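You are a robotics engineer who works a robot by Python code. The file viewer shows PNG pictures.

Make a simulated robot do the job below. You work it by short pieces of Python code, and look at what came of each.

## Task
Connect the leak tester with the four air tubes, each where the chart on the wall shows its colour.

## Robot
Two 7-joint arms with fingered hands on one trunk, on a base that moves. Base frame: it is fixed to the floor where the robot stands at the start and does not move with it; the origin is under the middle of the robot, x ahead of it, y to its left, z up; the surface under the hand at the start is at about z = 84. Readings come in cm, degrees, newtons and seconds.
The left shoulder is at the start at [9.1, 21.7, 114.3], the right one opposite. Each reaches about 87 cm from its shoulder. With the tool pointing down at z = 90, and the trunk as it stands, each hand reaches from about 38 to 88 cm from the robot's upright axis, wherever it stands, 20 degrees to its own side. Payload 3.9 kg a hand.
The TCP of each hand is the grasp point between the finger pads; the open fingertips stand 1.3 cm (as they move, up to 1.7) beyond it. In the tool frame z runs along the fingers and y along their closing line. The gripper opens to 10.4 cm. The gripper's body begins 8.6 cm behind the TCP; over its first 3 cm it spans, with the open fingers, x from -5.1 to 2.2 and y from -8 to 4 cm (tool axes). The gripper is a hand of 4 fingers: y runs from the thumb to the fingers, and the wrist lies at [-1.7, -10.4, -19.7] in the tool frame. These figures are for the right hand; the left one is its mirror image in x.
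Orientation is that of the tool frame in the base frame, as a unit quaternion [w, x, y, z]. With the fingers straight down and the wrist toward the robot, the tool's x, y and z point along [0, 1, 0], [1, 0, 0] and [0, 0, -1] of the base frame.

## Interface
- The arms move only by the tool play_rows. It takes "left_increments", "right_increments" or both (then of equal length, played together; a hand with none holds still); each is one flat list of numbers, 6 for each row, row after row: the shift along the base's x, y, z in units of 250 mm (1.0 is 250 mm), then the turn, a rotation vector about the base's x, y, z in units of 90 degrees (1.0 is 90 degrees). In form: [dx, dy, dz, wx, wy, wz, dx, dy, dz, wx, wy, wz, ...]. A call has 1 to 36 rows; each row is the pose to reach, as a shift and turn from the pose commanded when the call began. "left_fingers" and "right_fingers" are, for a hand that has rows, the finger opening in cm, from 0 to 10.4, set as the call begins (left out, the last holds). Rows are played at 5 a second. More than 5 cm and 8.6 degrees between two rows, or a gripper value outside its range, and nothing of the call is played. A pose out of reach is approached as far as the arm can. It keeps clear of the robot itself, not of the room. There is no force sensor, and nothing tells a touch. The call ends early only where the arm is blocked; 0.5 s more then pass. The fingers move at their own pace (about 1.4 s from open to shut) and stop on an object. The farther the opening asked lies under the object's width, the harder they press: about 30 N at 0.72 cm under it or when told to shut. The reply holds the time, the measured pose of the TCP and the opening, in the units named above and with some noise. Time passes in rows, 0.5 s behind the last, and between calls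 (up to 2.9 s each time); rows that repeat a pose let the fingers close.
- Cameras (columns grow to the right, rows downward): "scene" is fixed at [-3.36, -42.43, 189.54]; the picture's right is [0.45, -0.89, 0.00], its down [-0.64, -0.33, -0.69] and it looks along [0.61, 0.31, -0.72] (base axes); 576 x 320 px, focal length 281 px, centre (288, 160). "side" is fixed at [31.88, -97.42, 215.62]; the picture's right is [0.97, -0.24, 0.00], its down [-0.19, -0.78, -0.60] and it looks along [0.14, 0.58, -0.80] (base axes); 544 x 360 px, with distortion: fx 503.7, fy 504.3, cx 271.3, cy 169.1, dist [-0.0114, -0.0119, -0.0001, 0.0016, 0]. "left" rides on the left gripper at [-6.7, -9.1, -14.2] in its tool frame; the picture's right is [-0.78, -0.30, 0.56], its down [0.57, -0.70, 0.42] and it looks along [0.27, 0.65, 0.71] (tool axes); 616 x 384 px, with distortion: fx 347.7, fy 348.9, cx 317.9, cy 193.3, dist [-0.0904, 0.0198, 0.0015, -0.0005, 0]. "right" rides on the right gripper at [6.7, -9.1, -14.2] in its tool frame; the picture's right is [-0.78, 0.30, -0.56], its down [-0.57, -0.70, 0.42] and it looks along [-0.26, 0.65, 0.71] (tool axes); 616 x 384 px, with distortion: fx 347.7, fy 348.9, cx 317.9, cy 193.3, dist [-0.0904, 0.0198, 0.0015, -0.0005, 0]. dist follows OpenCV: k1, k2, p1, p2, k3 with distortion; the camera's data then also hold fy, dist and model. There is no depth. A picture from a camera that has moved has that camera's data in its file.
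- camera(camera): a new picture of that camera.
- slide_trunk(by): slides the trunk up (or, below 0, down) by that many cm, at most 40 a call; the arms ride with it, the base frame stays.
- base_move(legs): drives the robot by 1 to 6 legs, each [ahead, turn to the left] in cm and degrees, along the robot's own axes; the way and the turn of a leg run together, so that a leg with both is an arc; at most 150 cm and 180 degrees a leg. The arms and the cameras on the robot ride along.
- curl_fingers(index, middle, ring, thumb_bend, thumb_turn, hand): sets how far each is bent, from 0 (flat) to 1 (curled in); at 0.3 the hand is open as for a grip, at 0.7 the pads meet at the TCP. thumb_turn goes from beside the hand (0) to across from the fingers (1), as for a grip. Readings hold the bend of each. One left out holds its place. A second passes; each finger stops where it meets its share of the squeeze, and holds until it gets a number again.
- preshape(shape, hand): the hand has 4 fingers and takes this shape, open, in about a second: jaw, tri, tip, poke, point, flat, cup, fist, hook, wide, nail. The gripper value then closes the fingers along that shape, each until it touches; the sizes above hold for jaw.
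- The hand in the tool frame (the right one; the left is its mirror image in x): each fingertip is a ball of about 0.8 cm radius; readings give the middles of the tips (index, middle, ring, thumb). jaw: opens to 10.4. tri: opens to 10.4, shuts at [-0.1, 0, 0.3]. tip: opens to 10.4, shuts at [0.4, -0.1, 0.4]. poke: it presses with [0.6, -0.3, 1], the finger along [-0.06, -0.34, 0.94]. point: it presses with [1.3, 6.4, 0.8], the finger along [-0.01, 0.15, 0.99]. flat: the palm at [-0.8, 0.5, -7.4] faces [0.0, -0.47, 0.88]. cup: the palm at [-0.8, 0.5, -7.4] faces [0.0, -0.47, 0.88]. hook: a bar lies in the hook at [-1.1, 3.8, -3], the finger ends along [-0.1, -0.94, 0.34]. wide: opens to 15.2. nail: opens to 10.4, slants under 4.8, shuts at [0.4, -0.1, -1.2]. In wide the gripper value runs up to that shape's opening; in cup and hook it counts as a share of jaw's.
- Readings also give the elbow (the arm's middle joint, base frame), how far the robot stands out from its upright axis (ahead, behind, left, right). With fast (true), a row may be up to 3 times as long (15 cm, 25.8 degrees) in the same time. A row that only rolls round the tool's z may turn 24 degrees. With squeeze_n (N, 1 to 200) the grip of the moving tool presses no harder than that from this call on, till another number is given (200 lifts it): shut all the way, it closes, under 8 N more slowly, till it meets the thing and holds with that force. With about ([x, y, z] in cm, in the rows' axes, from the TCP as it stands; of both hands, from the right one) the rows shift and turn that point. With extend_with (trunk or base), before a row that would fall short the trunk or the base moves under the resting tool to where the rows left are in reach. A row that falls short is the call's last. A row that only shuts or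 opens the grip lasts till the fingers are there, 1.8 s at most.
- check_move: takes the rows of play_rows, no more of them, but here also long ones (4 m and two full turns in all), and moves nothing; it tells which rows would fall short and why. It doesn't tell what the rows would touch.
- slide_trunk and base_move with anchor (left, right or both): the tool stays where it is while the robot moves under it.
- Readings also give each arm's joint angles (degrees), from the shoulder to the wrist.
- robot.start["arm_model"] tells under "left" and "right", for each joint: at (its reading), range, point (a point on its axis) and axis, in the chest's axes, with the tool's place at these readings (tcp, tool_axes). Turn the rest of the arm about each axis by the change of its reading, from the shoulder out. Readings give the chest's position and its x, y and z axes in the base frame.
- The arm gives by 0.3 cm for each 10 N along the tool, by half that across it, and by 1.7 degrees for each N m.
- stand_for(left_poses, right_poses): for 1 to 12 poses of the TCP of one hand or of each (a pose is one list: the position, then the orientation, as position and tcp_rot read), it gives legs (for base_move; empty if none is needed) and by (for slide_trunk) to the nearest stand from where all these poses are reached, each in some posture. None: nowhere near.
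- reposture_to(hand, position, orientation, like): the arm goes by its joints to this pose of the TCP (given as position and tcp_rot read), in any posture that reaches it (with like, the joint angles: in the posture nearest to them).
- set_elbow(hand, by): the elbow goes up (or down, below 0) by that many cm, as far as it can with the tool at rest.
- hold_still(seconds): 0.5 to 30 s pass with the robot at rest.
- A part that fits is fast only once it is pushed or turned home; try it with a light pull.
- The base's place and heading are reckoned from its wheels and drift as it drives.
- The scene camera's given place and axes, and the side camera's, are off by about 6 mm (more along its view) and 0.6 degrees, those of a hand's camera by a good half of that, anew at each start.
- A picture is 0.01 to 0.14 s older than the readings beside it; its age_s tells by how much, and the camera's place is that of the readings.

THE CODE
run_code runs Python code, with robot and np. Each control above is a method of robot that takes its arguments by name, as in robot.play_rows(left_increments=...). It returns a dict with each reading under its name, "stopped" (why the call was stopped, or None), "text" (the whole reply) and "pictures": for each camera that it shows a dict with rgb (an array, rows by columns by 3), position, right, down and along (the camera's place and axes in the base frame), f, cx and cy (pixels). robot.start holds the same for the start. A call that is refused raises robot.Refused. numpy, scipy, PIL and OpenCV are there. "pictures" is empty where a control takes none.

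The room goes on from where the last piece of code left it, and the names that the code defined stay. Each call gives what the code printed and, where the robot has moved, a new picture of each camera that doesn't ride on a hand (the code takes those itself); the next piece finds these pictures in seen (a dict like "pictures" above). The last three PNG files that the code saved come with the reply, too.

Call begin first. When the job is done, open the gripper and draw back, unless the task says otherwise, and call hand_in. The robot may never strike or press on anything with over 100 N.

Request:
begin()

```text
The code runs in /workdir/runs/start0.
time_s: 0.0
left_position: [55.07, 6.19, 125.11]
left_tcp_rot: [0.0, 0.707, 0.707, 0.0]
left_gripper_width: 10.36
left_shape: jaw
left_bend: [0.3, 0.3, 0.3, 0.3, 0.98]
left_fingertips: [[-1.26, 5.9, 0.35], [1.07, 6.0, 0.46], [3.5, 6.0, 0.04], [0.04, -6.01, 0.1]]
left_joint angles: [91.9, 45.2, -36.1, 102.1, 69.6, -115.2, 64.1]
left_elbow: [35.42, 32.24, 120.94]
right_position: [44.93, -40.76, 125.85]
right_tcp_rot: [0.001, 0.707, 0.707, 0.0]
right_gripper_width: 10.36
right_shape: jaw
right_bend: [0.3, 0.3, 0.3, 0.3, 0.98]
right_fingertips: [[1.12, 5.83, 0.26], [-1.06, 6.03, 0.42], [-3.47, 5.93, -0.02], [0.01, -6.0, 0.11]]
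right_joint angles: [43.6, 83.5, 17.8, 109.0, 87.7, -114.9, 29.2]
right_elbow: [17.9, -49.48, 115.08]
trunk travel left (down, up): [-57.5, 36.5]
robot x, y, heading: [0.03, 0.18, 0.3]
stands out: [62.7, 23.5, 39.7, 56.8]
chest position: [0.01, -0.16, 112.14]
chest axes: [[1.0, 0.0, -0.0002], [0.0, 1.0, 0.0001], [0.0002, -0.0001, 1.0]]
at 0 s; pictures: scene, side
```

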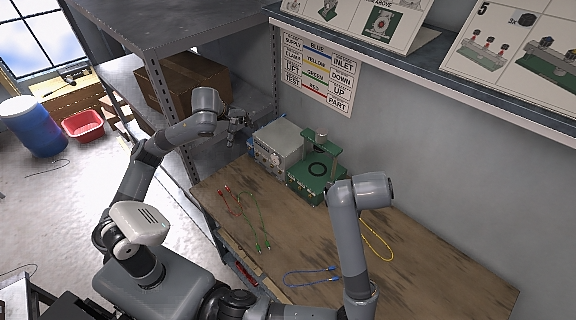

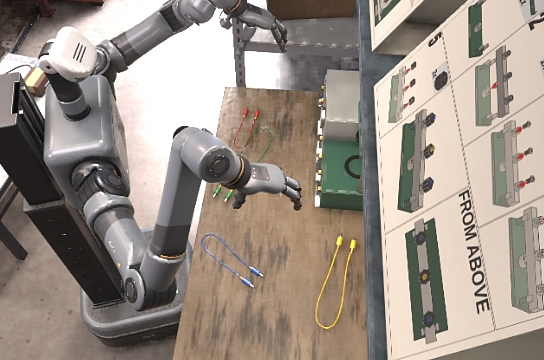

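```python
from PIL import Image
import cv2, json
print(robot.start.keys())
print(robot.start['arm_model'])
def save(p,name,scale=1,crop=None):
    im=Image.fromarray(p['rgb'] if isinstance(p,dict) else p)
    if crop: im=im.crop(crop)
    if scale!=1: im=im.resize((int(im.width*scale),int(im.height*scale)),Image.LANCZOS)
    im.save(name)
L=robot.camera(camera='left'); R=robot.camera(camera='right')
print(L['text'])
for k,v in L['pictures']['left'].items():
    if k!='rgb': print(k,v)
save(L['pictures']['left'],'l.png',2);save(R['pictures']['right'],'r.png',2)
save(robot.start['pictures']['scene'],'s.png',4,(180,10,440,310))
```

```text
dict_keys(['stopped', 'text', 'time_s', 'left_position', 'left_tcp_rot', 'left_gripper_width', 'left_shape', 'left_bend', 'left_fingertips', 'left_joint angles', 'left_elbow', 'right_position', 'right_tcp_rot', 'right_gripper_width', 'right_shape', 'right_bend', 'right_fingertips', 'right_joint angles', 'right_elbow', 'trunk travel left (down, up)', 'robot x, y, heading', 'stands out', 'chest position', 'chest axes', 'pictures', 'arm_model'])
{'left': {'at': [91.89, 45.17, -36.12, 102.09, 69.55, -115.17, 64.12], 'range': [[-66.0, 170.0], [-23.0, 147.0], [-147.0, 147.0], [2.0, 144.0], [-164.0, 164.0], [-115.0, 115.0], [-172.0, 172.0]], 'point': [[6.98, 15.37, 0.01], [9.03, 21.69, 2.03], [16.69, 25.51, 3.48], [35.3, 32.21, 8.72], [38.67, 24.14, 15.89], [44.47, 7.96, 32.61], [47.78, 7.96, 28.22]], 'axis': [[0.0001, -0.9554, -0.2954], [-0.0331, -0.2953, 0.9548], [-0.8826, -0.4397, -0.1666], [0.3984, -0.5111, -0.7616], [-0.0594, 0.8143, -0.5775], [-0.7185, -0.4365, -0.5415], [-0.602, 0.0001, 0.7985]], 'slides': [False, False, False, False, False, False, False], 'tcp': [54.92, 6.28, 12.95], 'tool_axes': [[0.0, 1.0, -0.0001], [1.0, 0.0, 0.0002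], [0.0002, -0.0001, -1.0]]}, 'right': {'at': [43.61, 83.52, 17.84, 108.99, 87.66, -114.94, 29.17], 'range': [[-66.0, 170.0], [-23.0, 147.0], [-147.0, 147.0], [2.0, 144.0], [-164.0, 164.0], [-115.0, 115.0], [-172.0, 172.0]], 'point': [[6.98, -15.34, 0.01], [8.4, -22.12, 0.55], [10.8, -30.46, 0.49], [17.88, -49.5, 2.91], [23.27, -47.26, 12.59], [34.44, -42.39, 33.25], [37.75, -42.39, 28.86]], 'axis': [[-0.0001, -0.9553, 0.2956], [-0.7239, -0.2039, -0.6591], [0.2769, -0.9609, -0.0069], [-0.8233, -0.241, 0.514], [0.3784, 0.4419, 0.8133], [0.3892, -0.8732, 0.2934], [0.602, 0.0, -0.7985]], 'slides': [False, False, False, False, False, False, False], 'tcp': [44.88, -40.71, 13.59], 'tool_axes': [[0.0, 1.0, 0.0], [1.0, 0.0, 0.0002], [0.0002, 0.0, -1.0]]}}
taken
position [ 45.84  -0.47 139.47]
right [-0.2965 -0.7748 -0.5583]
down [-0.7011  0.5735 -0.4237]
along [ 0.6485  0.2658 -0.7133]
f 347.7
cx 317.9
cy 193.3
fy 348.9
dist [-0.0904  0.0198  0.0015 -0.0005  0.    ]
model radial
age_s 0.043
at 0 s; pictures: l.png, r.png, s.png
```

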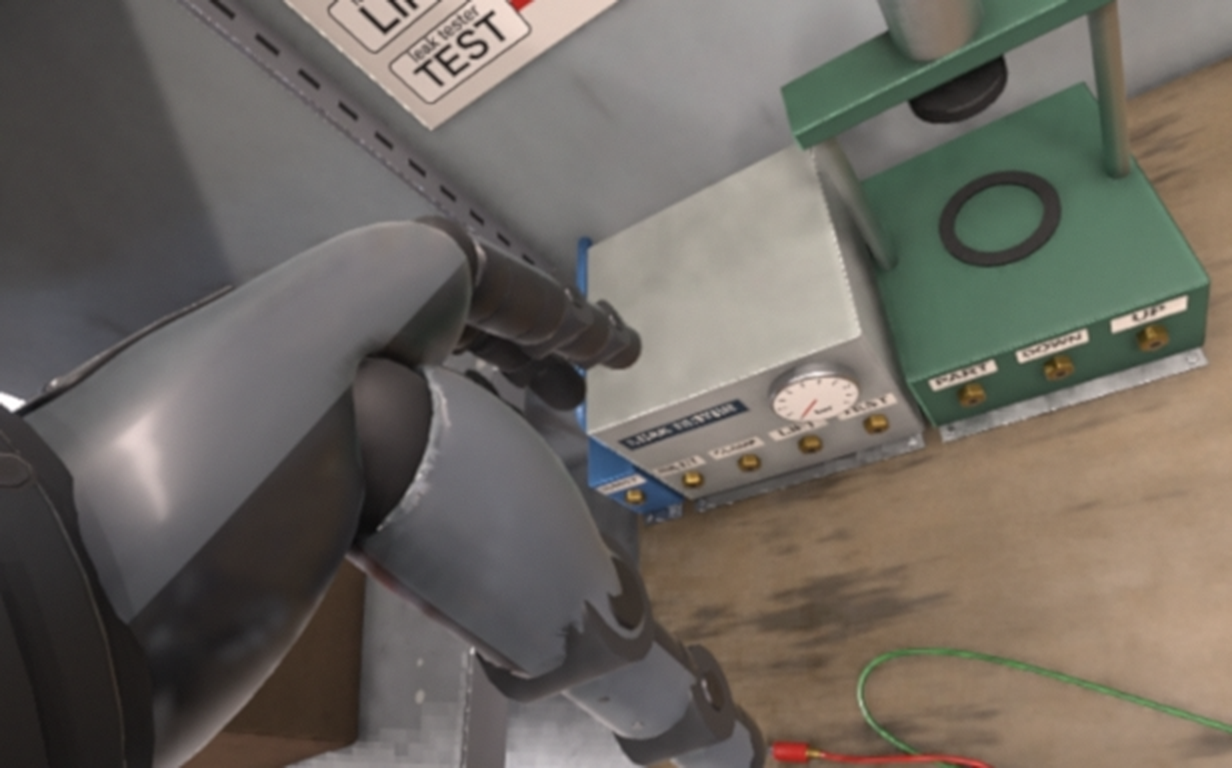

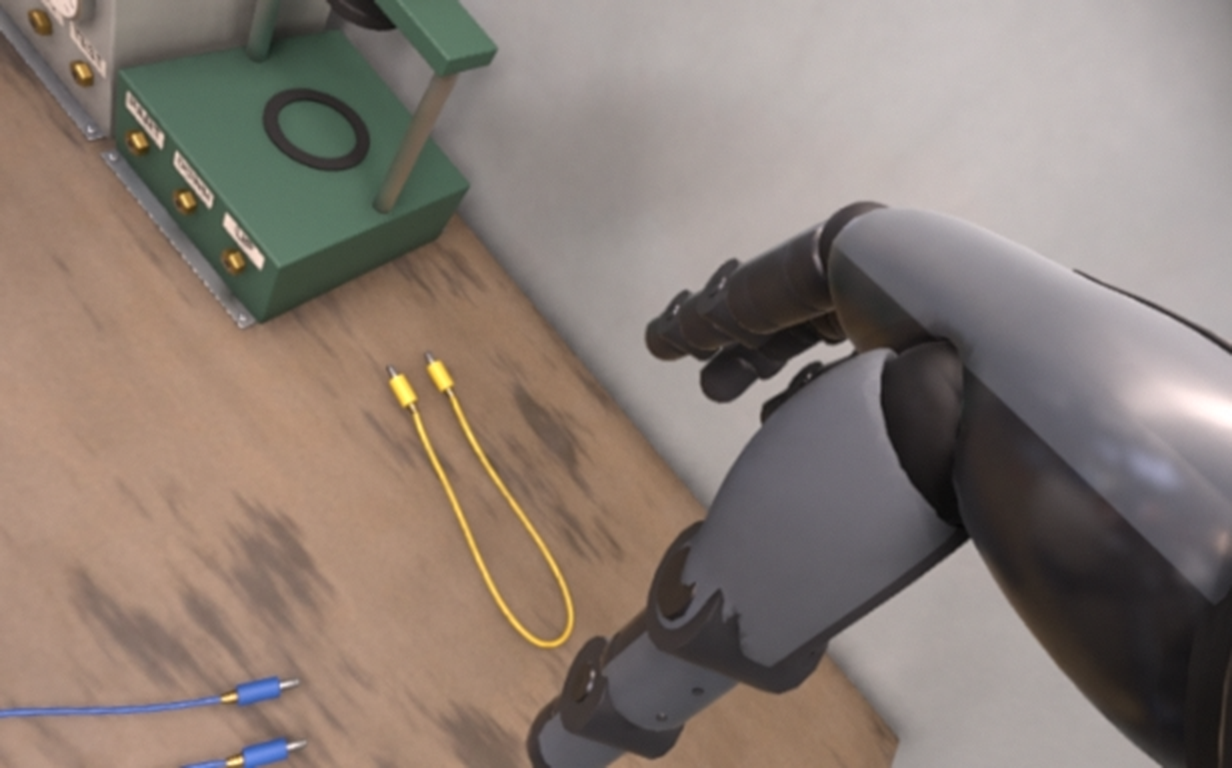

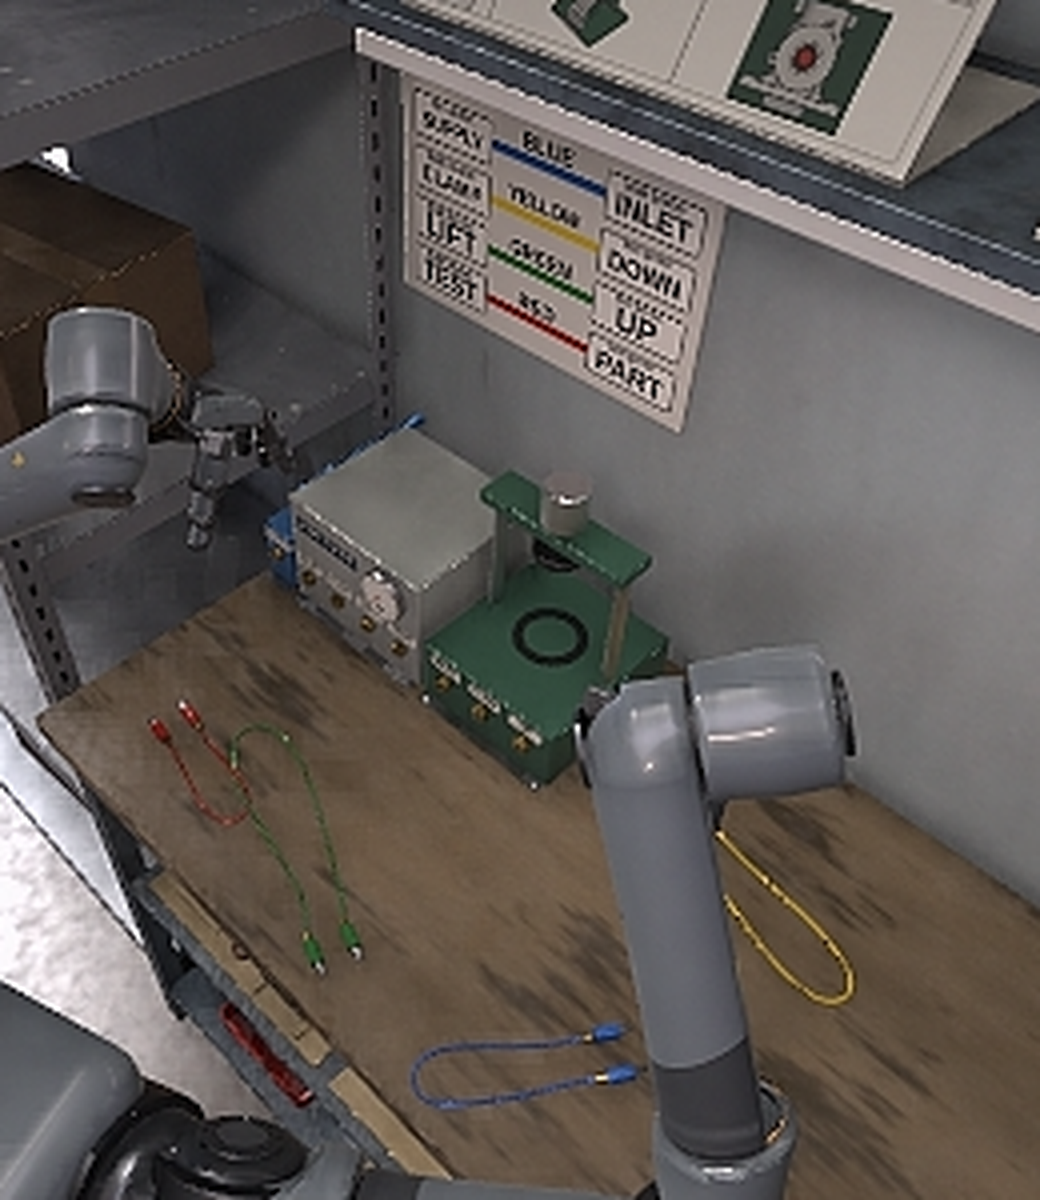

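```python
from scipy.spatial.transform import Rotation as Rot
from scipy.optimize import least_squares
def Kd(p):
    K=np.array([[p['f'],0,p['cx']],[0,p.get('fy',p['f']),p['cy']],[0,0,1.]])
    d=np.array(p.get('dist',np.zeros(5)),float)
    return K,d
def Rc(p):
    M=np.array([p['right'],p['down'],p['along']],float).T
    u,s,vt=np.linalg.svd(M); return u@vt
def ray(p,uv):
    K,d=Kd(p)
    x=cv2.undistortPointsIter(np.array([[uv]],float),K,d,None,None,(3,50,1e-9))[0,0]
    v=Rc(p)@np.array([x[0],x[1],1.]); return np.array(p['position'],float),v/np.linalg.norm(v)
def proj(p,X):
    K,d=Kd(p); X=np.atleast_2d(np.array(X,float))
    Xc=(X-np.array(p['position']))@Rc(p)
    return cv2.projectPoints(Xc,np.zeros(3),np.zeros(3),K,d)[0][:,0].squeeze()
def onplane(p,uv,val,ax=2):
    o,v=ray(p,uv); return o+v*(val-o[ax])/v[ax]
def tri(obs):
    A=np.zeros((3,3));b=np.zeros(3);rs=[]
    for p,uv in obs:
        o,v=ray(p,uv);M=np.eye(3)-np.outer(v,v);A+=M;b+=M@o;rs.append((o,M))
    X=np.linalg.solve(A,b)
    return X,[round(float(np.linalg.norm(M@(X-o))),2) for o,M in rs]
np.set_printoptions(precision=2,suppress=True,linewidth=160)
l0=L['pictures']['left'];r0=R['pictures']['right'];sc0=robot.start['pictures']['scene'];sd0=robot.start['pictures']['side']
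for n,a,b in [('UP',(1154,339),(232,262)),('DOWN',(1059,369),(184,202)),('PART',(972,396),(136,143)),('TEST',(877,424),(81,73)),('LIFT',(811,443),(39,21))]:
    print(n,tri([(l0,np.array(a)/2),(r0,np.array(b)/2)]))
print('corner',tri([(l0,np.array((1208,365))/2),(r0,np.array((243,329))/2)]))
for n,a in [('y1',(402,390)),('y2',(440,376)),('b1',(258,690)),('b2',(265,753))]:
    print(n,onplane(r0,np.array(a)/2,84.7))
for n,a in [('r1',(160,730)),('r2',(190,715)),('g1',(314,950)),('g2',(350,937)),('b1',(607,1032)),('b2',(620,1075)),('tc',(38,718)),('tc2',(275,570))]:
    print(n,onplane(sc0,np.array(a)/4+[180,10],84.7))
save(sd0,'sd.png',4,(170,60,400,360))
```

```text
UP (array([ 67.13, -17.85,  89.01]), [0.24, 0.24])
DOWN (array([ 69.15, -11.95,  88.96]), [0.26, 0.26])
PART (array([71.05, -6.08, 89.08]), [0.24, 0.24])
TEST (array([73.31,  0.82, 89.37]), [0.22, 0.22])
LIFT (array([74.96,  6.  , 89.62]), [0.16, 0.16])
corner (array([ 65.49, -20.79,  83.91]), [0.31, 0.31])
y1 [ 69.06 -34.29  84.7 ]
y2 [ 72.56 -36.34  84.7 ]
b1 [ 43.18 -37.87  84.7 ]
b2 [ 40.05 -40.45  84.7 ]
r1 [52.84 21.74 84.7 ]
r2 [56.22 19.93 84.7 ]
g1 [37.62 -8.32 84.7 ]
g2 [ 40.45 -10.82  84.7 ]
b1 [ 43.12 -37.22  84.7 ]
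b2 [ 39.91 -39.71  84.7 ]
tc [47.76 35.53 84.7 ]
tc2 [81.22 24.1  84.7 ]
at 0 s; pictures: sd.png
```

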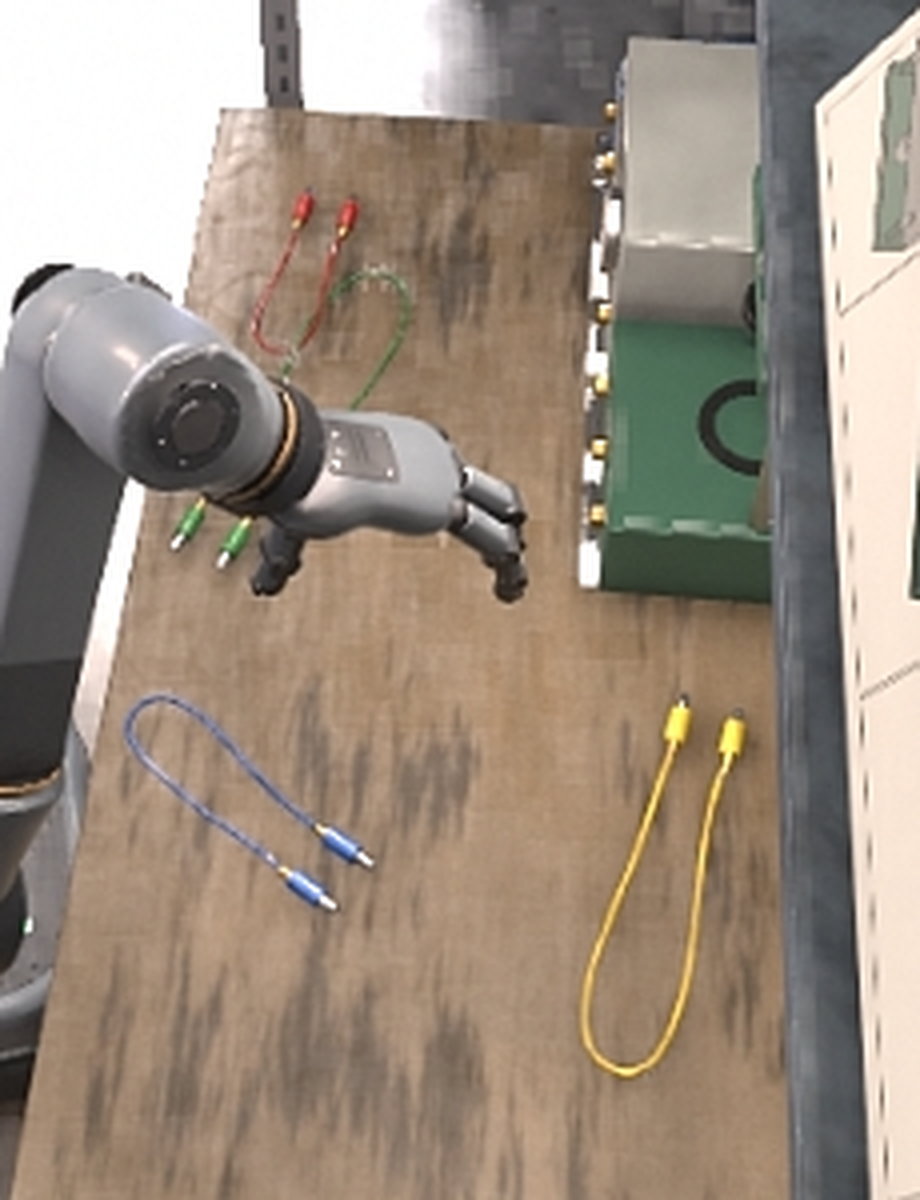

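```python
import time
AM=robot.start['arm_model']
def q2R(q): return Rot.from_quat([q[1],q[2],q[3],q[0]]).as_matrix()
def R2q(R):
    q=Rot.from_matrix(R).as_quat(); return [float(q[3]),float(q[0]),float(q[1]),float(q[2])]
def rv(axis,deg):
    a=np.array(axis,float); return Rot.from_rotvec(a/np.linalg.norm(a)*np.radians(deg)).as_matrix()
ST=dict(robot.start)
def upd(r):
    global ST
    for k,v in r.items():
        if k!='pictures': ST[k]=v
    if r.get('stopped'): print('STOPPED:',r['stopped'])
    return r
def pose(h): return np.array(ST[h+'_position'],float),q2R(ST[h+'_tcp_rot'])
def fk(h,q,chest=None):
    m=AM[h]; c=np.array(ST['chest position'] if chest is None else chest,float)
    Rr=np.eye(3);t=np.zeros(3);pts=[]
    for i in range(7):
        p=np.array(m['point'][i]);pts.append(Rr@p+t)
        Ri=rv(m['axis'][i],q[i]-m['at'][i])
        t=t+Rr@(p-Ri@p);Rr=Rr@Ri
    C=np.array(ST['chest axes']).T
    return C@(Rr@np.array(m['tcp'])+t)+c, C@Rr@np.array(m['tool_axes']).T, np.array(pts)@C.T+c
def ik(h,P,Rt,q0,chest=None,w=0.002):
    rg=np.array(AM[h]['range']);mid=rg.mean(1);half=(rg[:,1]-rg[:,0])/2
    q0=np.clip(np.array(q0,float),rg[:,0]+1,rg[:,1]-1)
    def f(q):
        p,R_,_=fk(h,q,chest)
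        return np.r_[p-P,20*Rot.from_matrix(R_@Rt.T).as_rotvec(),0.3*((q-mid)/half)**3,w*(q-q0)]
    s=least_squares(f,q0,bounds=(rg[:,0],rg[:,1]))
    return s.x,np.linalg.norm(s.fun[:6])
def cam(n):
    return robot.camera(camera=n)['pictures'][n]
r=upd(robot.preshape(shape='tri',hand='right'));print(r['text'])
r=upd(robot.preshape(shape='tip',hand='left'));print(r['text'])
r=upd(robot.play_rows(left_increments=[0]*6,right_increments=[0]*6,left_fingers=1.5,right_fingers=1.5));print(r['text'])
print(r['pictures'].keys())
save(cam('left'),'l.png',2);save(cam('right'),'r.png',2)
```

```text
time_s: 0.9
left_position: [55.06, 6.2, 125.11]
left_tcp_rot: [0.0, 0.707, 0.707, 0.0]
left_gripper_width: 10.36
left_shape: jaw
left_bend: [0.3, 0.3, 0.3, 0.3, 0.98]
left_fingertips: [[-1.26, 5.9, 0.35], [1.07, 6.0, 0.46], [3.5, 6.0, 0.04], [0.04, -6.01, 0.1]]
left_joint angles: [91.9, 45.2, -36.1, 102.1, 69.6, -115.2, 64.1]
left_elbow: [35.42, 32.24, 120.94]
right_position: [44.92, -40.75, 125.85]
right_tcp_rot: [0.001, 0.707, 0.707, 0.0]
right_gripper_width: 10.38
right_shape: tri
right_bend: [0.3, 0.3, 0.93, 0.3, 0.98]
right_fingertips: [[1.12, 5.83, 0.26], [-1.06, 6.03, 0.42], [-2.98, -0.65, -5.08], [0.01, -6.0, 0.11]]
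right_joint angles: [43.6, 83.5, 17.8, 109.0, 87.7, -114.9, 29.2]
right_elbow: [17.9, -49.48, 115.08]
trunk travel left (down, up): [-57.5, 36.5]
robot x, y, heading: [0.03, 0.18, 0.3]
stands out: [62.7, 23.5, 39.7, 56.8]
chest position: [0.01, -0.16, 112.14]
chest axes: [[1.0, 0.0, -0.0001], [0.0, 1.0, 0.0001], [0.0001, -0.0001, 1.0]]
time_s: 1.8
left_position: [55.06, 6.19, 125.11]
left_tcp_rot: [0.0, 0.707, 0.707, 0.0]
left_gripper_width: 9.8
left_shape: tip
left_bend: [0.32, 0.9, 0.92, 0.3, 0.98]
left_fingertips: [[-1.22, 5.82, 0.28], [1.13, -0.29, -4.05], [2.99, -0.77, -4.96], [0.04, -6.01, 0.1]]
left_joint angles: [91.9, 45.2, -36.1, 102.1, 69.5, -115.2, 64.1]
left_elbow: [35.42, 32.24, 120.94]
right_position: [44.92, -40.76, 125.85]
right_tcp_rot: [0.001, 0.707, 0.707, 0.0]
right_gripper_width: 10.37
right_shape: tri
right_bend: [0.3, 0.3, 0.95, 0.3, 0.98]
right_fingertips: [[1.12, 5.83, 0.26], [-1.06, 6.03, 0.42], [-3.0, -0.72, -5.38], [0.01, -6.0, 0.11]]
right_joint angles: [43.6, 83.5, 17.8, 109.0, 87.7, -114.9, 29.2]
right_elbow: [17.9, -49.48, 115.08]
trunk travel left (down, up): [-57.5, 36.5]
robot x, y, heading: [0.03, 0.18, 0.3]
stands out: [61.7, 23.5, 39.7, 56.8]
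chest position: [-0.0, -0.16, 112.14]
chest axes: [[1.0, 0.0, -0.0001], [0.0, 1.0, 0.0001], [0.0001, -0.0001, 1.0]]
time_s: 4.1
left_position: [55.06, 6.19, 125.11]
left_tcp_rot: [0.0, 0.707, 0.707, 0.0]
left_gripper_width: 1.57
left_shape: tip
left_bend: [0.66, 0.93, 0.95, 0.65, 1.0]
left_fingertips: [[-0.82, 1.44, 0.43], [1.15, -0.41, -4.6], [2.91, -0.66, -5.49], [-0.02, -1.54, 0.27]]
left_joint angles: [91.9, 45.2, -36.1, 102.1, 69.6, -115.2, 64.1]
left_elbow: [35.42, 32.24, 120.94]
right_position: [44.92, -40.75, 125.85]
right_tcp_rot: [0.001, 0.707, 0.707, 0.0]
right_gripper_width: 1.44
right_shape: tri
right_bend: [0.65, 0.65, 0.95, 0.65, 1.0]
right_fingertips: [[0.75, 1.38, 0.36], [-1.07, 1.44, 0.42], [-3.0, -0.72, -5.38], [0.03, -1.46, 0.21]]
right_joint angles: [43.6, 83.5, 17.8, 109.0, 87.7, -114.9, 29.2]
right_elbow: [17.9, -49.48, 115.08]
left joints allow a turn about the tool's z of: [120.0, -90.0]
right joints allow a turn about the tool's z of: [40.0, -70.0]
trunk travel left (down, up): [-57.5, 36.5]
robot x, y, heading: [0.03, 0.18, 0.3]
stands out: [59.3, 23.5, 39.7, 56.8]
chest position: [0.01, -0.16, 112.14]
chest axes: [[1.0, 0.0, -0.0001], [0.0, 1.0, 0.0001], [0.0001, -0.0001, 1.0]]
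dict_keys([])
at 4 s; pictures: scene, side, l.png, r.png
```

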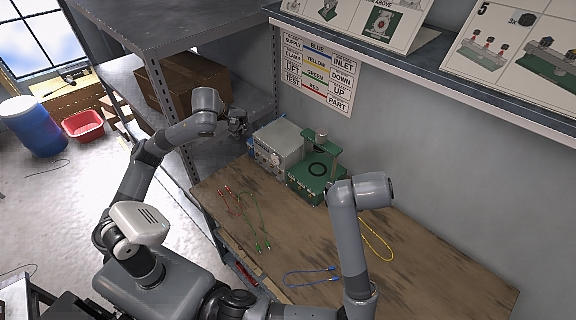

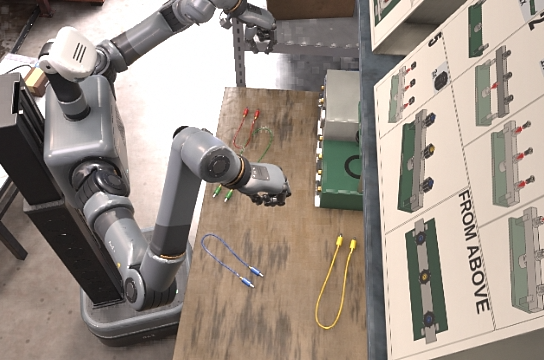

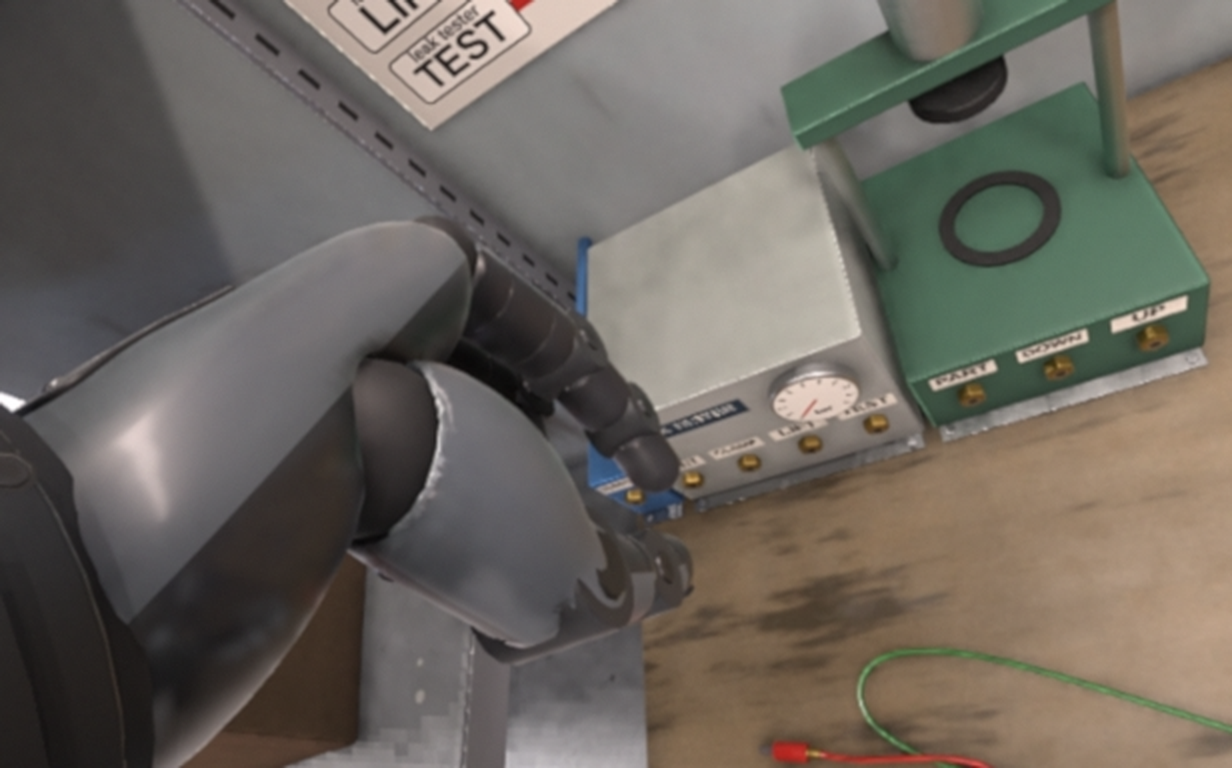

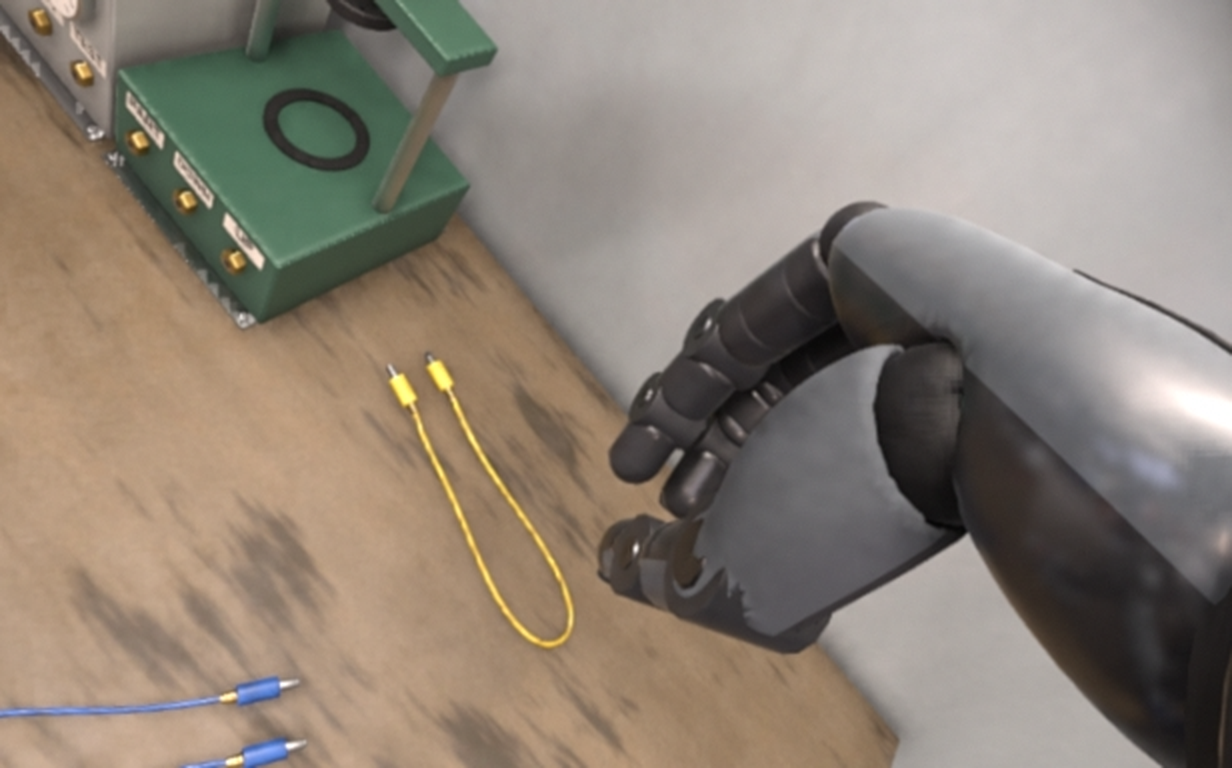

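```python
def hd(psi): return np.array([np.cos(np.radians(psi)),np.sin(np.radians(psi)),0.])
def toolR(h,psi,lean=0,roll=0):
    s=1 if h=='right' else -1
    a=hd(psi); x=s*a; z=np.array([0,0,-1.]); y=np.cross(z,x)
    R0=np.array([x,y,z]).T
    # lean: tool z tips toward a ; roll: tool z tips toward -y (wrist goes over the top)
    Rl=rv(np.cross(z,a),lean); Rr=rv(np.cross(z,-y),roll)
    return Rr@Rl@R0
rng=np.random.default_rng(0)
def ikbest(h,P,Rt,n=8,chest=None):
    rg=np.array(AM[h]['range']);out=[]
    for i in range(n):
        q0=np.array(ST[h+'_joint angles']) if i==0 else rg[:,0]+(rg[:,1]-rg[:,0])*(0.15+0.7*rng.random(7))
        q,e=ik(h,P,Rt,q0,chest,w=0.0002)
        if e<0.3:
            mg=np.min(np.minimum(q-rg[:,0],rg[:,1]-q))
            if not any(np.abs(q-o[1]).max()<25 for o in out): out.append((mg,q,fk(h,q,chest)[2][3]))
    return sorted(out,key=lambda o:-o[0])
t=time.time()
for h in ['left','right']:
    for n,P,psi in [('SUP',(77,22,89),-18),('TEST',(71,1.5,89),-18),('UP',(65,-17,89),-18)]:
        for roll in (0,20):
            o=ikbest(h,np.array(P,float),toolR(h,psi,10,roll),5)
            print(h,n,roll,[(round(a),b.round().tolist(),c.round().tolist()) for a,b,c in o[:2]])
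print(time.time()-t)
```

```text
left SUP 0 [(30, [80.0, 34.0, -82.0, 57.0, 55.0, -85.0, 119.0], [37.0, 28.0, 111.0]), (24, [63.0, 9.0, -18.0, 43.0, -9.0, -91.0, 94.0], [35.0, 20.0, 102.0])]
left SUP 20 [(36, [82.0, 37.0, -79.0, 50.0, 75.0, -79.0, 109.0], [37.0, 29.0, 112.0]), (20, [86.0, 33.0, -86.0, 22.0, -92.0, 75.0, -95.0], [38.0, 27.0, 114.0])]
left TEST 0 [(28, [98.0, 10.0, -100.0, 30.0, -101.0, 86.0, -65.0], [37.0, 14.0, 116.0]), (24, [94.0, 15.0, -96.0, 56.0, 72.0, -91.0, 137.0], [38.0, 17.0, 114.0])]
left TEST 20 [(34, [94.0, 21.0, -93.0, 36.0, -90.0, 79.0, -69.0], [38.0, 20.0, 116.0]), (33, [91.0, 25.0, -88.0, 62.0, 81.0, -82.0, 134.0], [38.0, 22.0, 115.0])]
left UP 0 []
left UP 20 [(12, [98.0, -11.0, -88.0, 28.0, 86.0, -86.0, 135.0], [33.0, 5.0, 113.0]), (0, [99.0, -23.0, 87.0, 14.0, 94.0, 86.0, -75.0], [33.0, 5.0, 113.0])]
right SUP 0 []
right SUP 20 []
right TEST 0 []
right TEST 20 [(18, [94.0, -2.0, -89.0, 22.0, 88.0, -93.0, 154.0], [35.0, -10.0, 113.0]), (9, [95.0, -14.0, 90.0, 21.0, 89.0, 92.0, -56.0], [35.0, -9.0, 113.0])]
right UP 0 [(18, [100.0, 31.0, -111.0, 52.0, -86.0, 97.0, -34.0], [37.0, -25.0, 120.0]), (5, [104.0, 32.0, -114.0, 76.0, 100.0, -93.0, 167.0], [37.0, -25.0, 122.0])]
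right UP 20 [(31, [95.0, 48.0, -100.0, 67.0, -86.0, 84.0, -31.0], [35.0, -33.0, 120.0]), (2, [95.0, 50.0, -99.0, 90.0, 92.0, -85.0, 170.0], [35.0, -34.0, 120.0])]
9.977864503860474
at 4 s; pictures: none, as the robot has not moved
```

```python
def plane(p,a,b):
    o,v1=ray(p,a);_,v2=ray(p,b);n=np.cross(v1,v2);return n/np.linalg.norm(n),o
def line2(p1,a1,b1,p2,a2,b2):
    n,o=plane(p2,a2,b2);out=[]
    for a in (a1,b1):
        o1,v=ray(p1,a);out.append(o1+v*(n@(o-o1))/(n@v))
    return out
U=hd(-18);V=hd(72)
uv=lambda X:np.array([X@U,X@V,X[2]])
print([uv(x) for x in line2(sc0,(269,18),(575,132),sd0,(358,0),(366,359))])
print('post',[ (x,uv(x)) for x in line2(sc0,(150,58),(196,183),sd0,(238,20),(242,85))])
save(sc0,'s.png',3,(60,0,400,320));save(sd0,'sd.png',3,(150,0,450,200))
for X in [(67.13,-17.85,89),(73.3,.82,89),(47.76,35.53,84),(81.2,24.1,84)]: print(uv(np.array(X)))
```

```text
[array([ 71.25,  28.48, 156.64]), array([ 69.87, -50.01, 158.43])]
post [(array([ 53.59,  36.87, 146.5 ]), array([ 39.58,  51.62, 146.5 ])), (array([53.59, 37.29, 82.12]), array([39.44, 52.03, 82.12]))]
[69.36  3.77 89.  ]
[69.46 23.43 89.  ]
[34.44 48.55 84.  ]
[69.78 48.01 84.  ]
at 4 s; pictures: s.png, sd.png
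```

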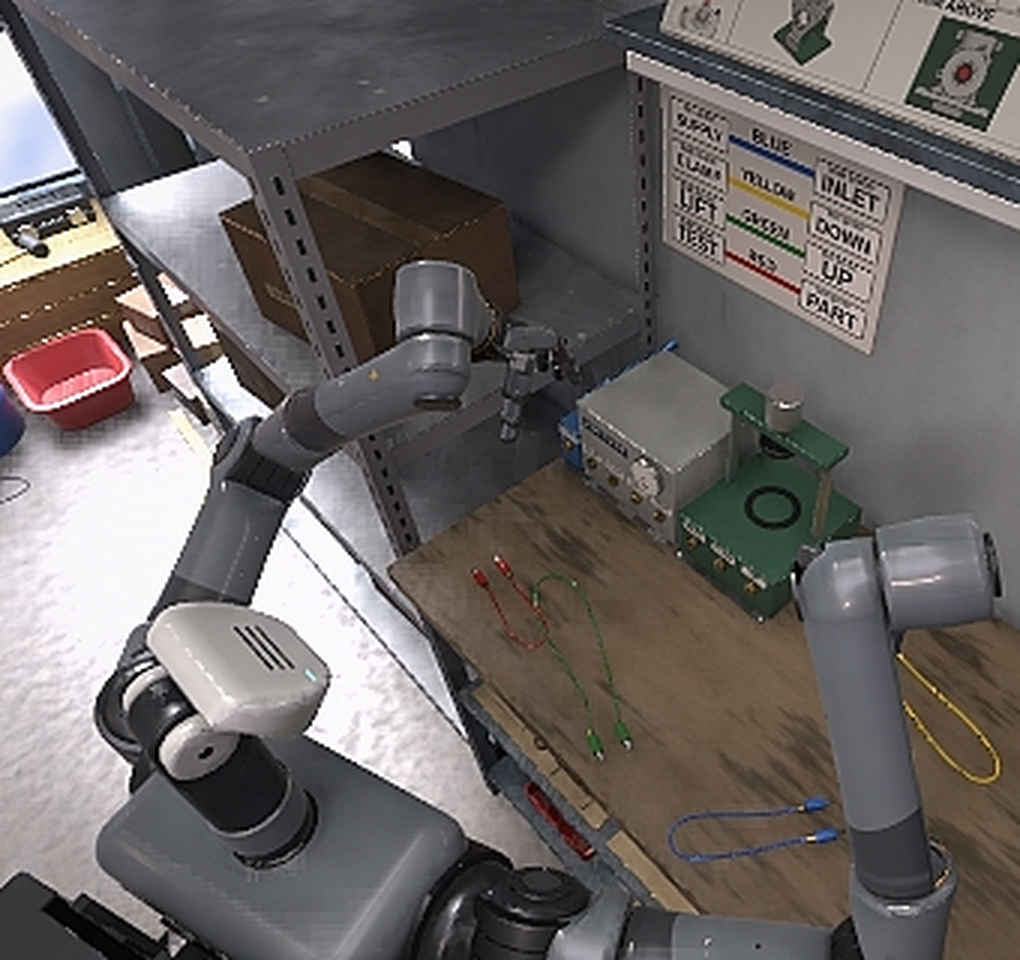

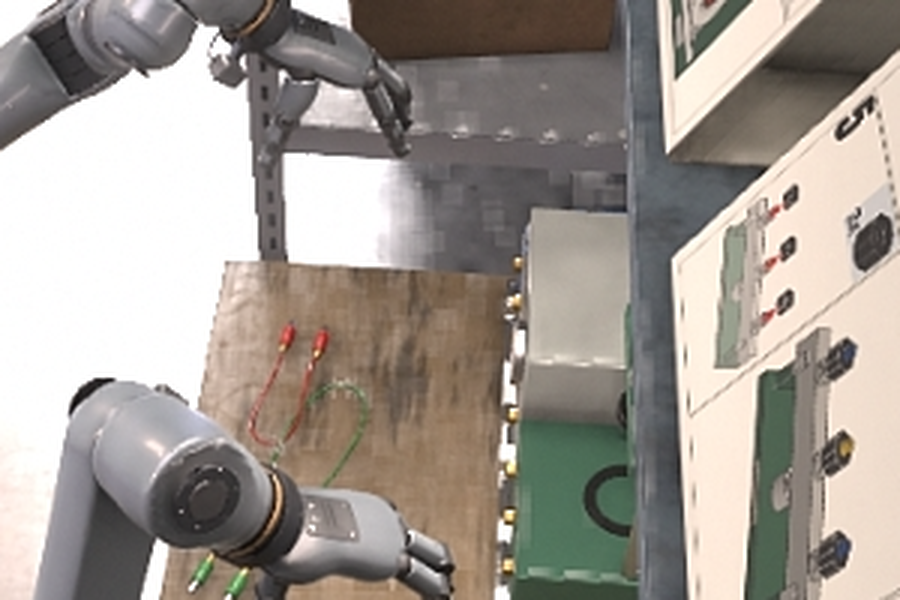

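```python
CMD={h:pose(h) for h in ('left','right')}
def W(u,v,z): return U*u+V*v+np.array([0,0,z])
def rows_for(h,wps,step=3.5,ang=7.0):
    P0,R0=CMD[h];Pp,Rp=P0,R0;rows=[]
    for P,Rt in wps:
        P=np.array(P,float); Rt=Rp if Rt is None else Rt
        w=Rot.from_matrix(Rt@Rp.T).as_rotvec()
        n=max(1,int(np.ceil(max(np.linalg.norm(P-Pp)/step,np.degrees(np.linalg.norm(w))/ang)-1e-9)))
        for i in range(1,n+1):
            rows.append((Pp+(P-Pp)*i/n,Rot.from_rotvec(w*i/n).as_matrix()@Rp))
        Pp,Rp=P,Rt
    return rows
def enc(h,rows):
    P0,R0=CMD[h];o=[]
    for P,Rt in rows: o+=list((P-P0)/25)+list(np.degrees(Rot.from_matrix(Rt@R0.T).as_rotvec())/90)
    return [float(x) for x in o]
def err(h):
    P,R_=pose(h);return P-CMD[h][0],np.degrees(Rot.from_matrix(R_@CMD[h][1].T).as_rotvec())
def stat(h):
    e=err(h);print(h,'uvz',uv(pose(h)[0]),'err uvz',uv(e[0]),'rot',uv(e[1]),'w',ST[h+'_gripper_width'],'q',np.round(ST[h+'_joint angles']).astype(int).tolist(),'elb',uv(np.array(ST[h+'_elbow'])).round(),'chestz',ST['chest position'][2])
def chk(h,wps,**k):
    rows=rows_for(h,wps,**k)
    if len(rows)>36: rows=[rows[int(i)] for i in np.linspace(0,len(rows)-1,36)]
    r=robot.check_move(**{h+'_increments':enc(h,rows)});print(r['text']);return r
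def move(h,wps,fingers=None,step=3.5,ang=7.0,hold=0,quiet=False,**kw):
    rows=rows_for(h,wps,step,ang);rows+= [rows[-1]]*hold
    while rows:
        part,rows=rows[:36],rows[36:]
        a={h+'_increments':enc(h,part)};a.update(kw)
        if fingers is not None: a[h+'_fingers']=fingers;fingers=None
        r=upd(robot.play_rows(**a));CMD[h]=part[-1]
        e=err(h)
        if r.get('stopped') or np.linalg.norm(e[0])>1.5 or np.linalg.norm(e[1])>5:
            print('OFF',r['text']);CMD[h]=pose(h);return False
    if not quiet: stat(h)
    return True
Rview=rv(-V,25)@toolR('right',72)
print(Rview.T)
chk('right',[(W(52,-5,110),Rview),(W(52,-2,93),Rview)])
RviewL=rv(-V,25)@toolR('left',-108)
chk('left',[(W(52,33,110),RviewL),(W(54,38,93),RviewL)])
```

```text
[[ 0.31  0.95 -0.  ]
 [ 0.86 -0.28  0.42]
 [ 0.4  -0.13 -0.91]]
right hand would fall short: row 6, 7, 8, 9, 10, 11, 12, 13 (row 6: joint 4 at its end (1 is at the shoulder); short by 0.9 cm and 1.0 degrees; another posture of the arm reaches the last pose; with extend_with the robot looks for a place from which the rows are in reach)
right fingertips at the last pose, as now bent (base frame): [[50.4, -17.6, 93.2], [49.9, -19.4, 93.2], [45.1, -19.9, 97.5], [47.6, -17.5, 92.1]]
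every row is in reach
left fingertips at the last pose, as now bent (base frame): [[64.1, 18.3, 93.3], [61.1, 21.3, 97.1], [61.1, 23.3, 97.7], [61.8, 19.9, 92.1]]
at 4 s; pictures: scene, side
```

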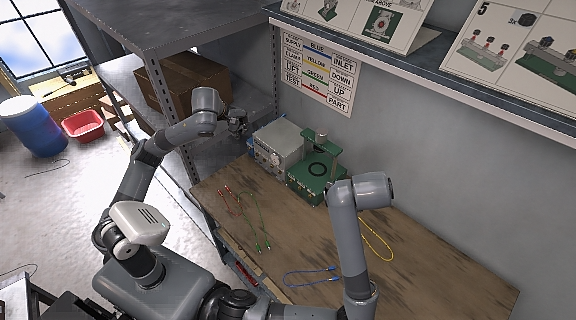

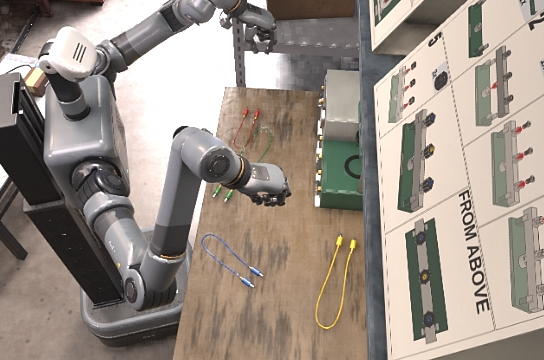

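```python
Rview=rv(-V,12)@toolR('right',72)
r=chk('right',[(W(58,-8,110),Rview),(W(59,-4,92),Rview)])
if 'every row' in r['text']:
    move('right',[(W(58,-8,110),Rview),(W(59,-4,92),Rview)],hold=2)
    views={}
    def snap(n,h):
        p=cam(h);p['tcp']=pose(h);p['h']=h;views[n]=p;return p
    save(snap('r1','right'),'r.png',2)
```

```text
every row is in reach
right fingertips at the last pose, as now bent (base frame): [[56.5, -21.7, 91.8], [55.9, -23.5, 91.8], [52.2, -24.3, 97.1], [53.5, -21.6, 91.4]]
right uvz [59.07 -3.96 91.86] err uvz [ 0.07  0.04 -0.14] rot [0.06 0.17 0.09] w 1.58 q [35, 72, -48, 134, 23, -85, 86] elb [ 34. -39. 106.] chestz 112.16
at 7 s; pictures: scene, side, r.png
```

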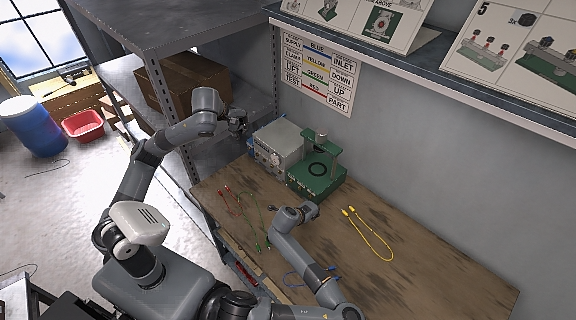

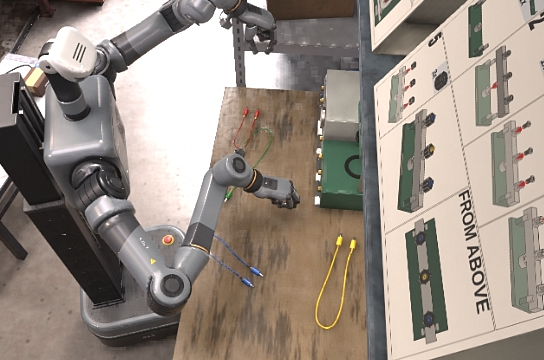

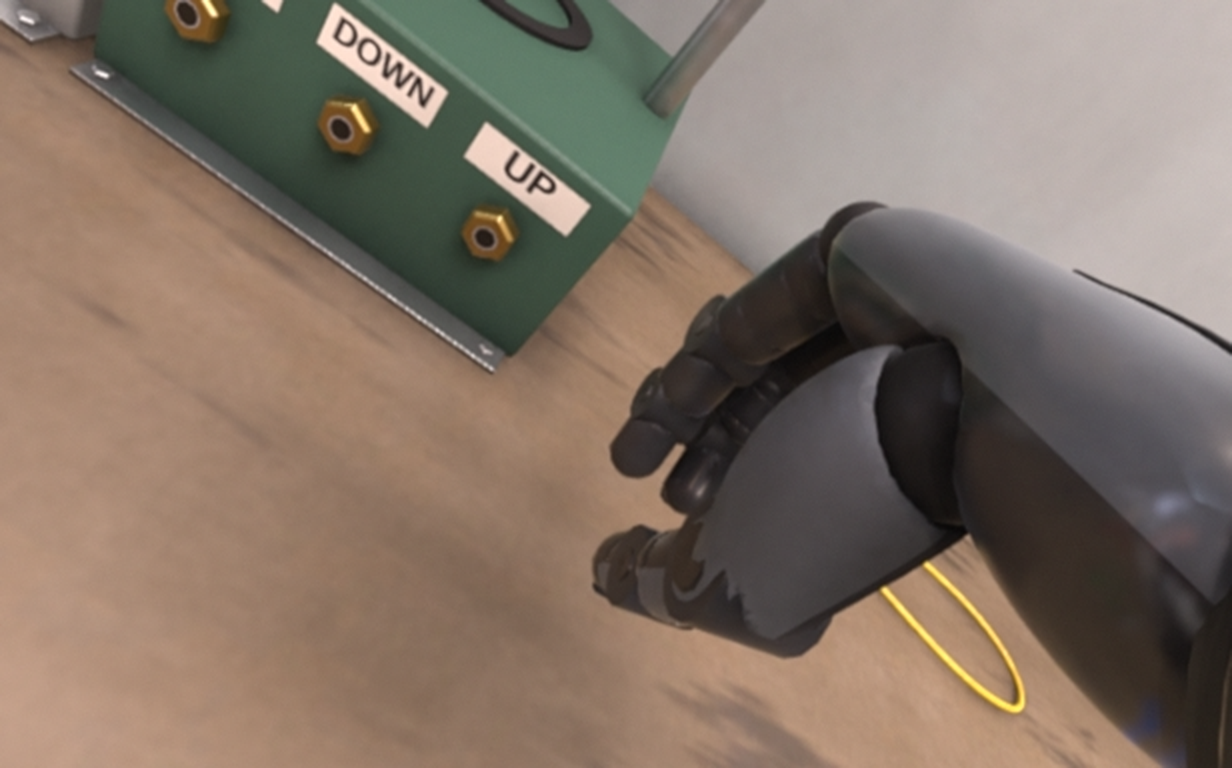

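```python
RviewL=rv(-V,12)@toolR('left',-108)
upd(robot.preshape(shape='tri',hand='left'))
wp=[(W(56,33,110),RviewL),(W(58,40,100),RviewL)]
r=chk('left',wp)
if 'every row' in r['text']:
    move('left',wp[:1],fingers=1.5,hold=2); snap('l1','left')
    move('left',wp[1:],hold=2); snap('l2','left')
save(views['l1'],'l1.png',2);save(views['l2'],'l2.png',2)
```

```text
every row is in reach
left fingertips at the last pose, as now bent (base frame): [[72.6, 17.3, 101.1], [73.4, 19.4, 100.9], [66.6, 23.6, 105.2], [61.8, 22.0, 98.7]]
left uvz [ 55.91  33.01 110.07] err uvz [-0.09  0.01  0.07] rot [-0.21  0.22  0.15] w 1.54 q [63, 64, -38, 114, 62, -74, 42] elb [ 14.  50. 112.] chestz 112.1
left uvz [ 57.81  40.06 100.14] err uvz [-0.19  0.06  0.14] rot [-0.21  0.22  0.15] w 1.54 q [50, 66, -40, 108, 57, -60, 34] elb [ 11.  51. 108.] chestz 112.1
at 12 s; pictures: scene, side, l1.png, l2.png
```

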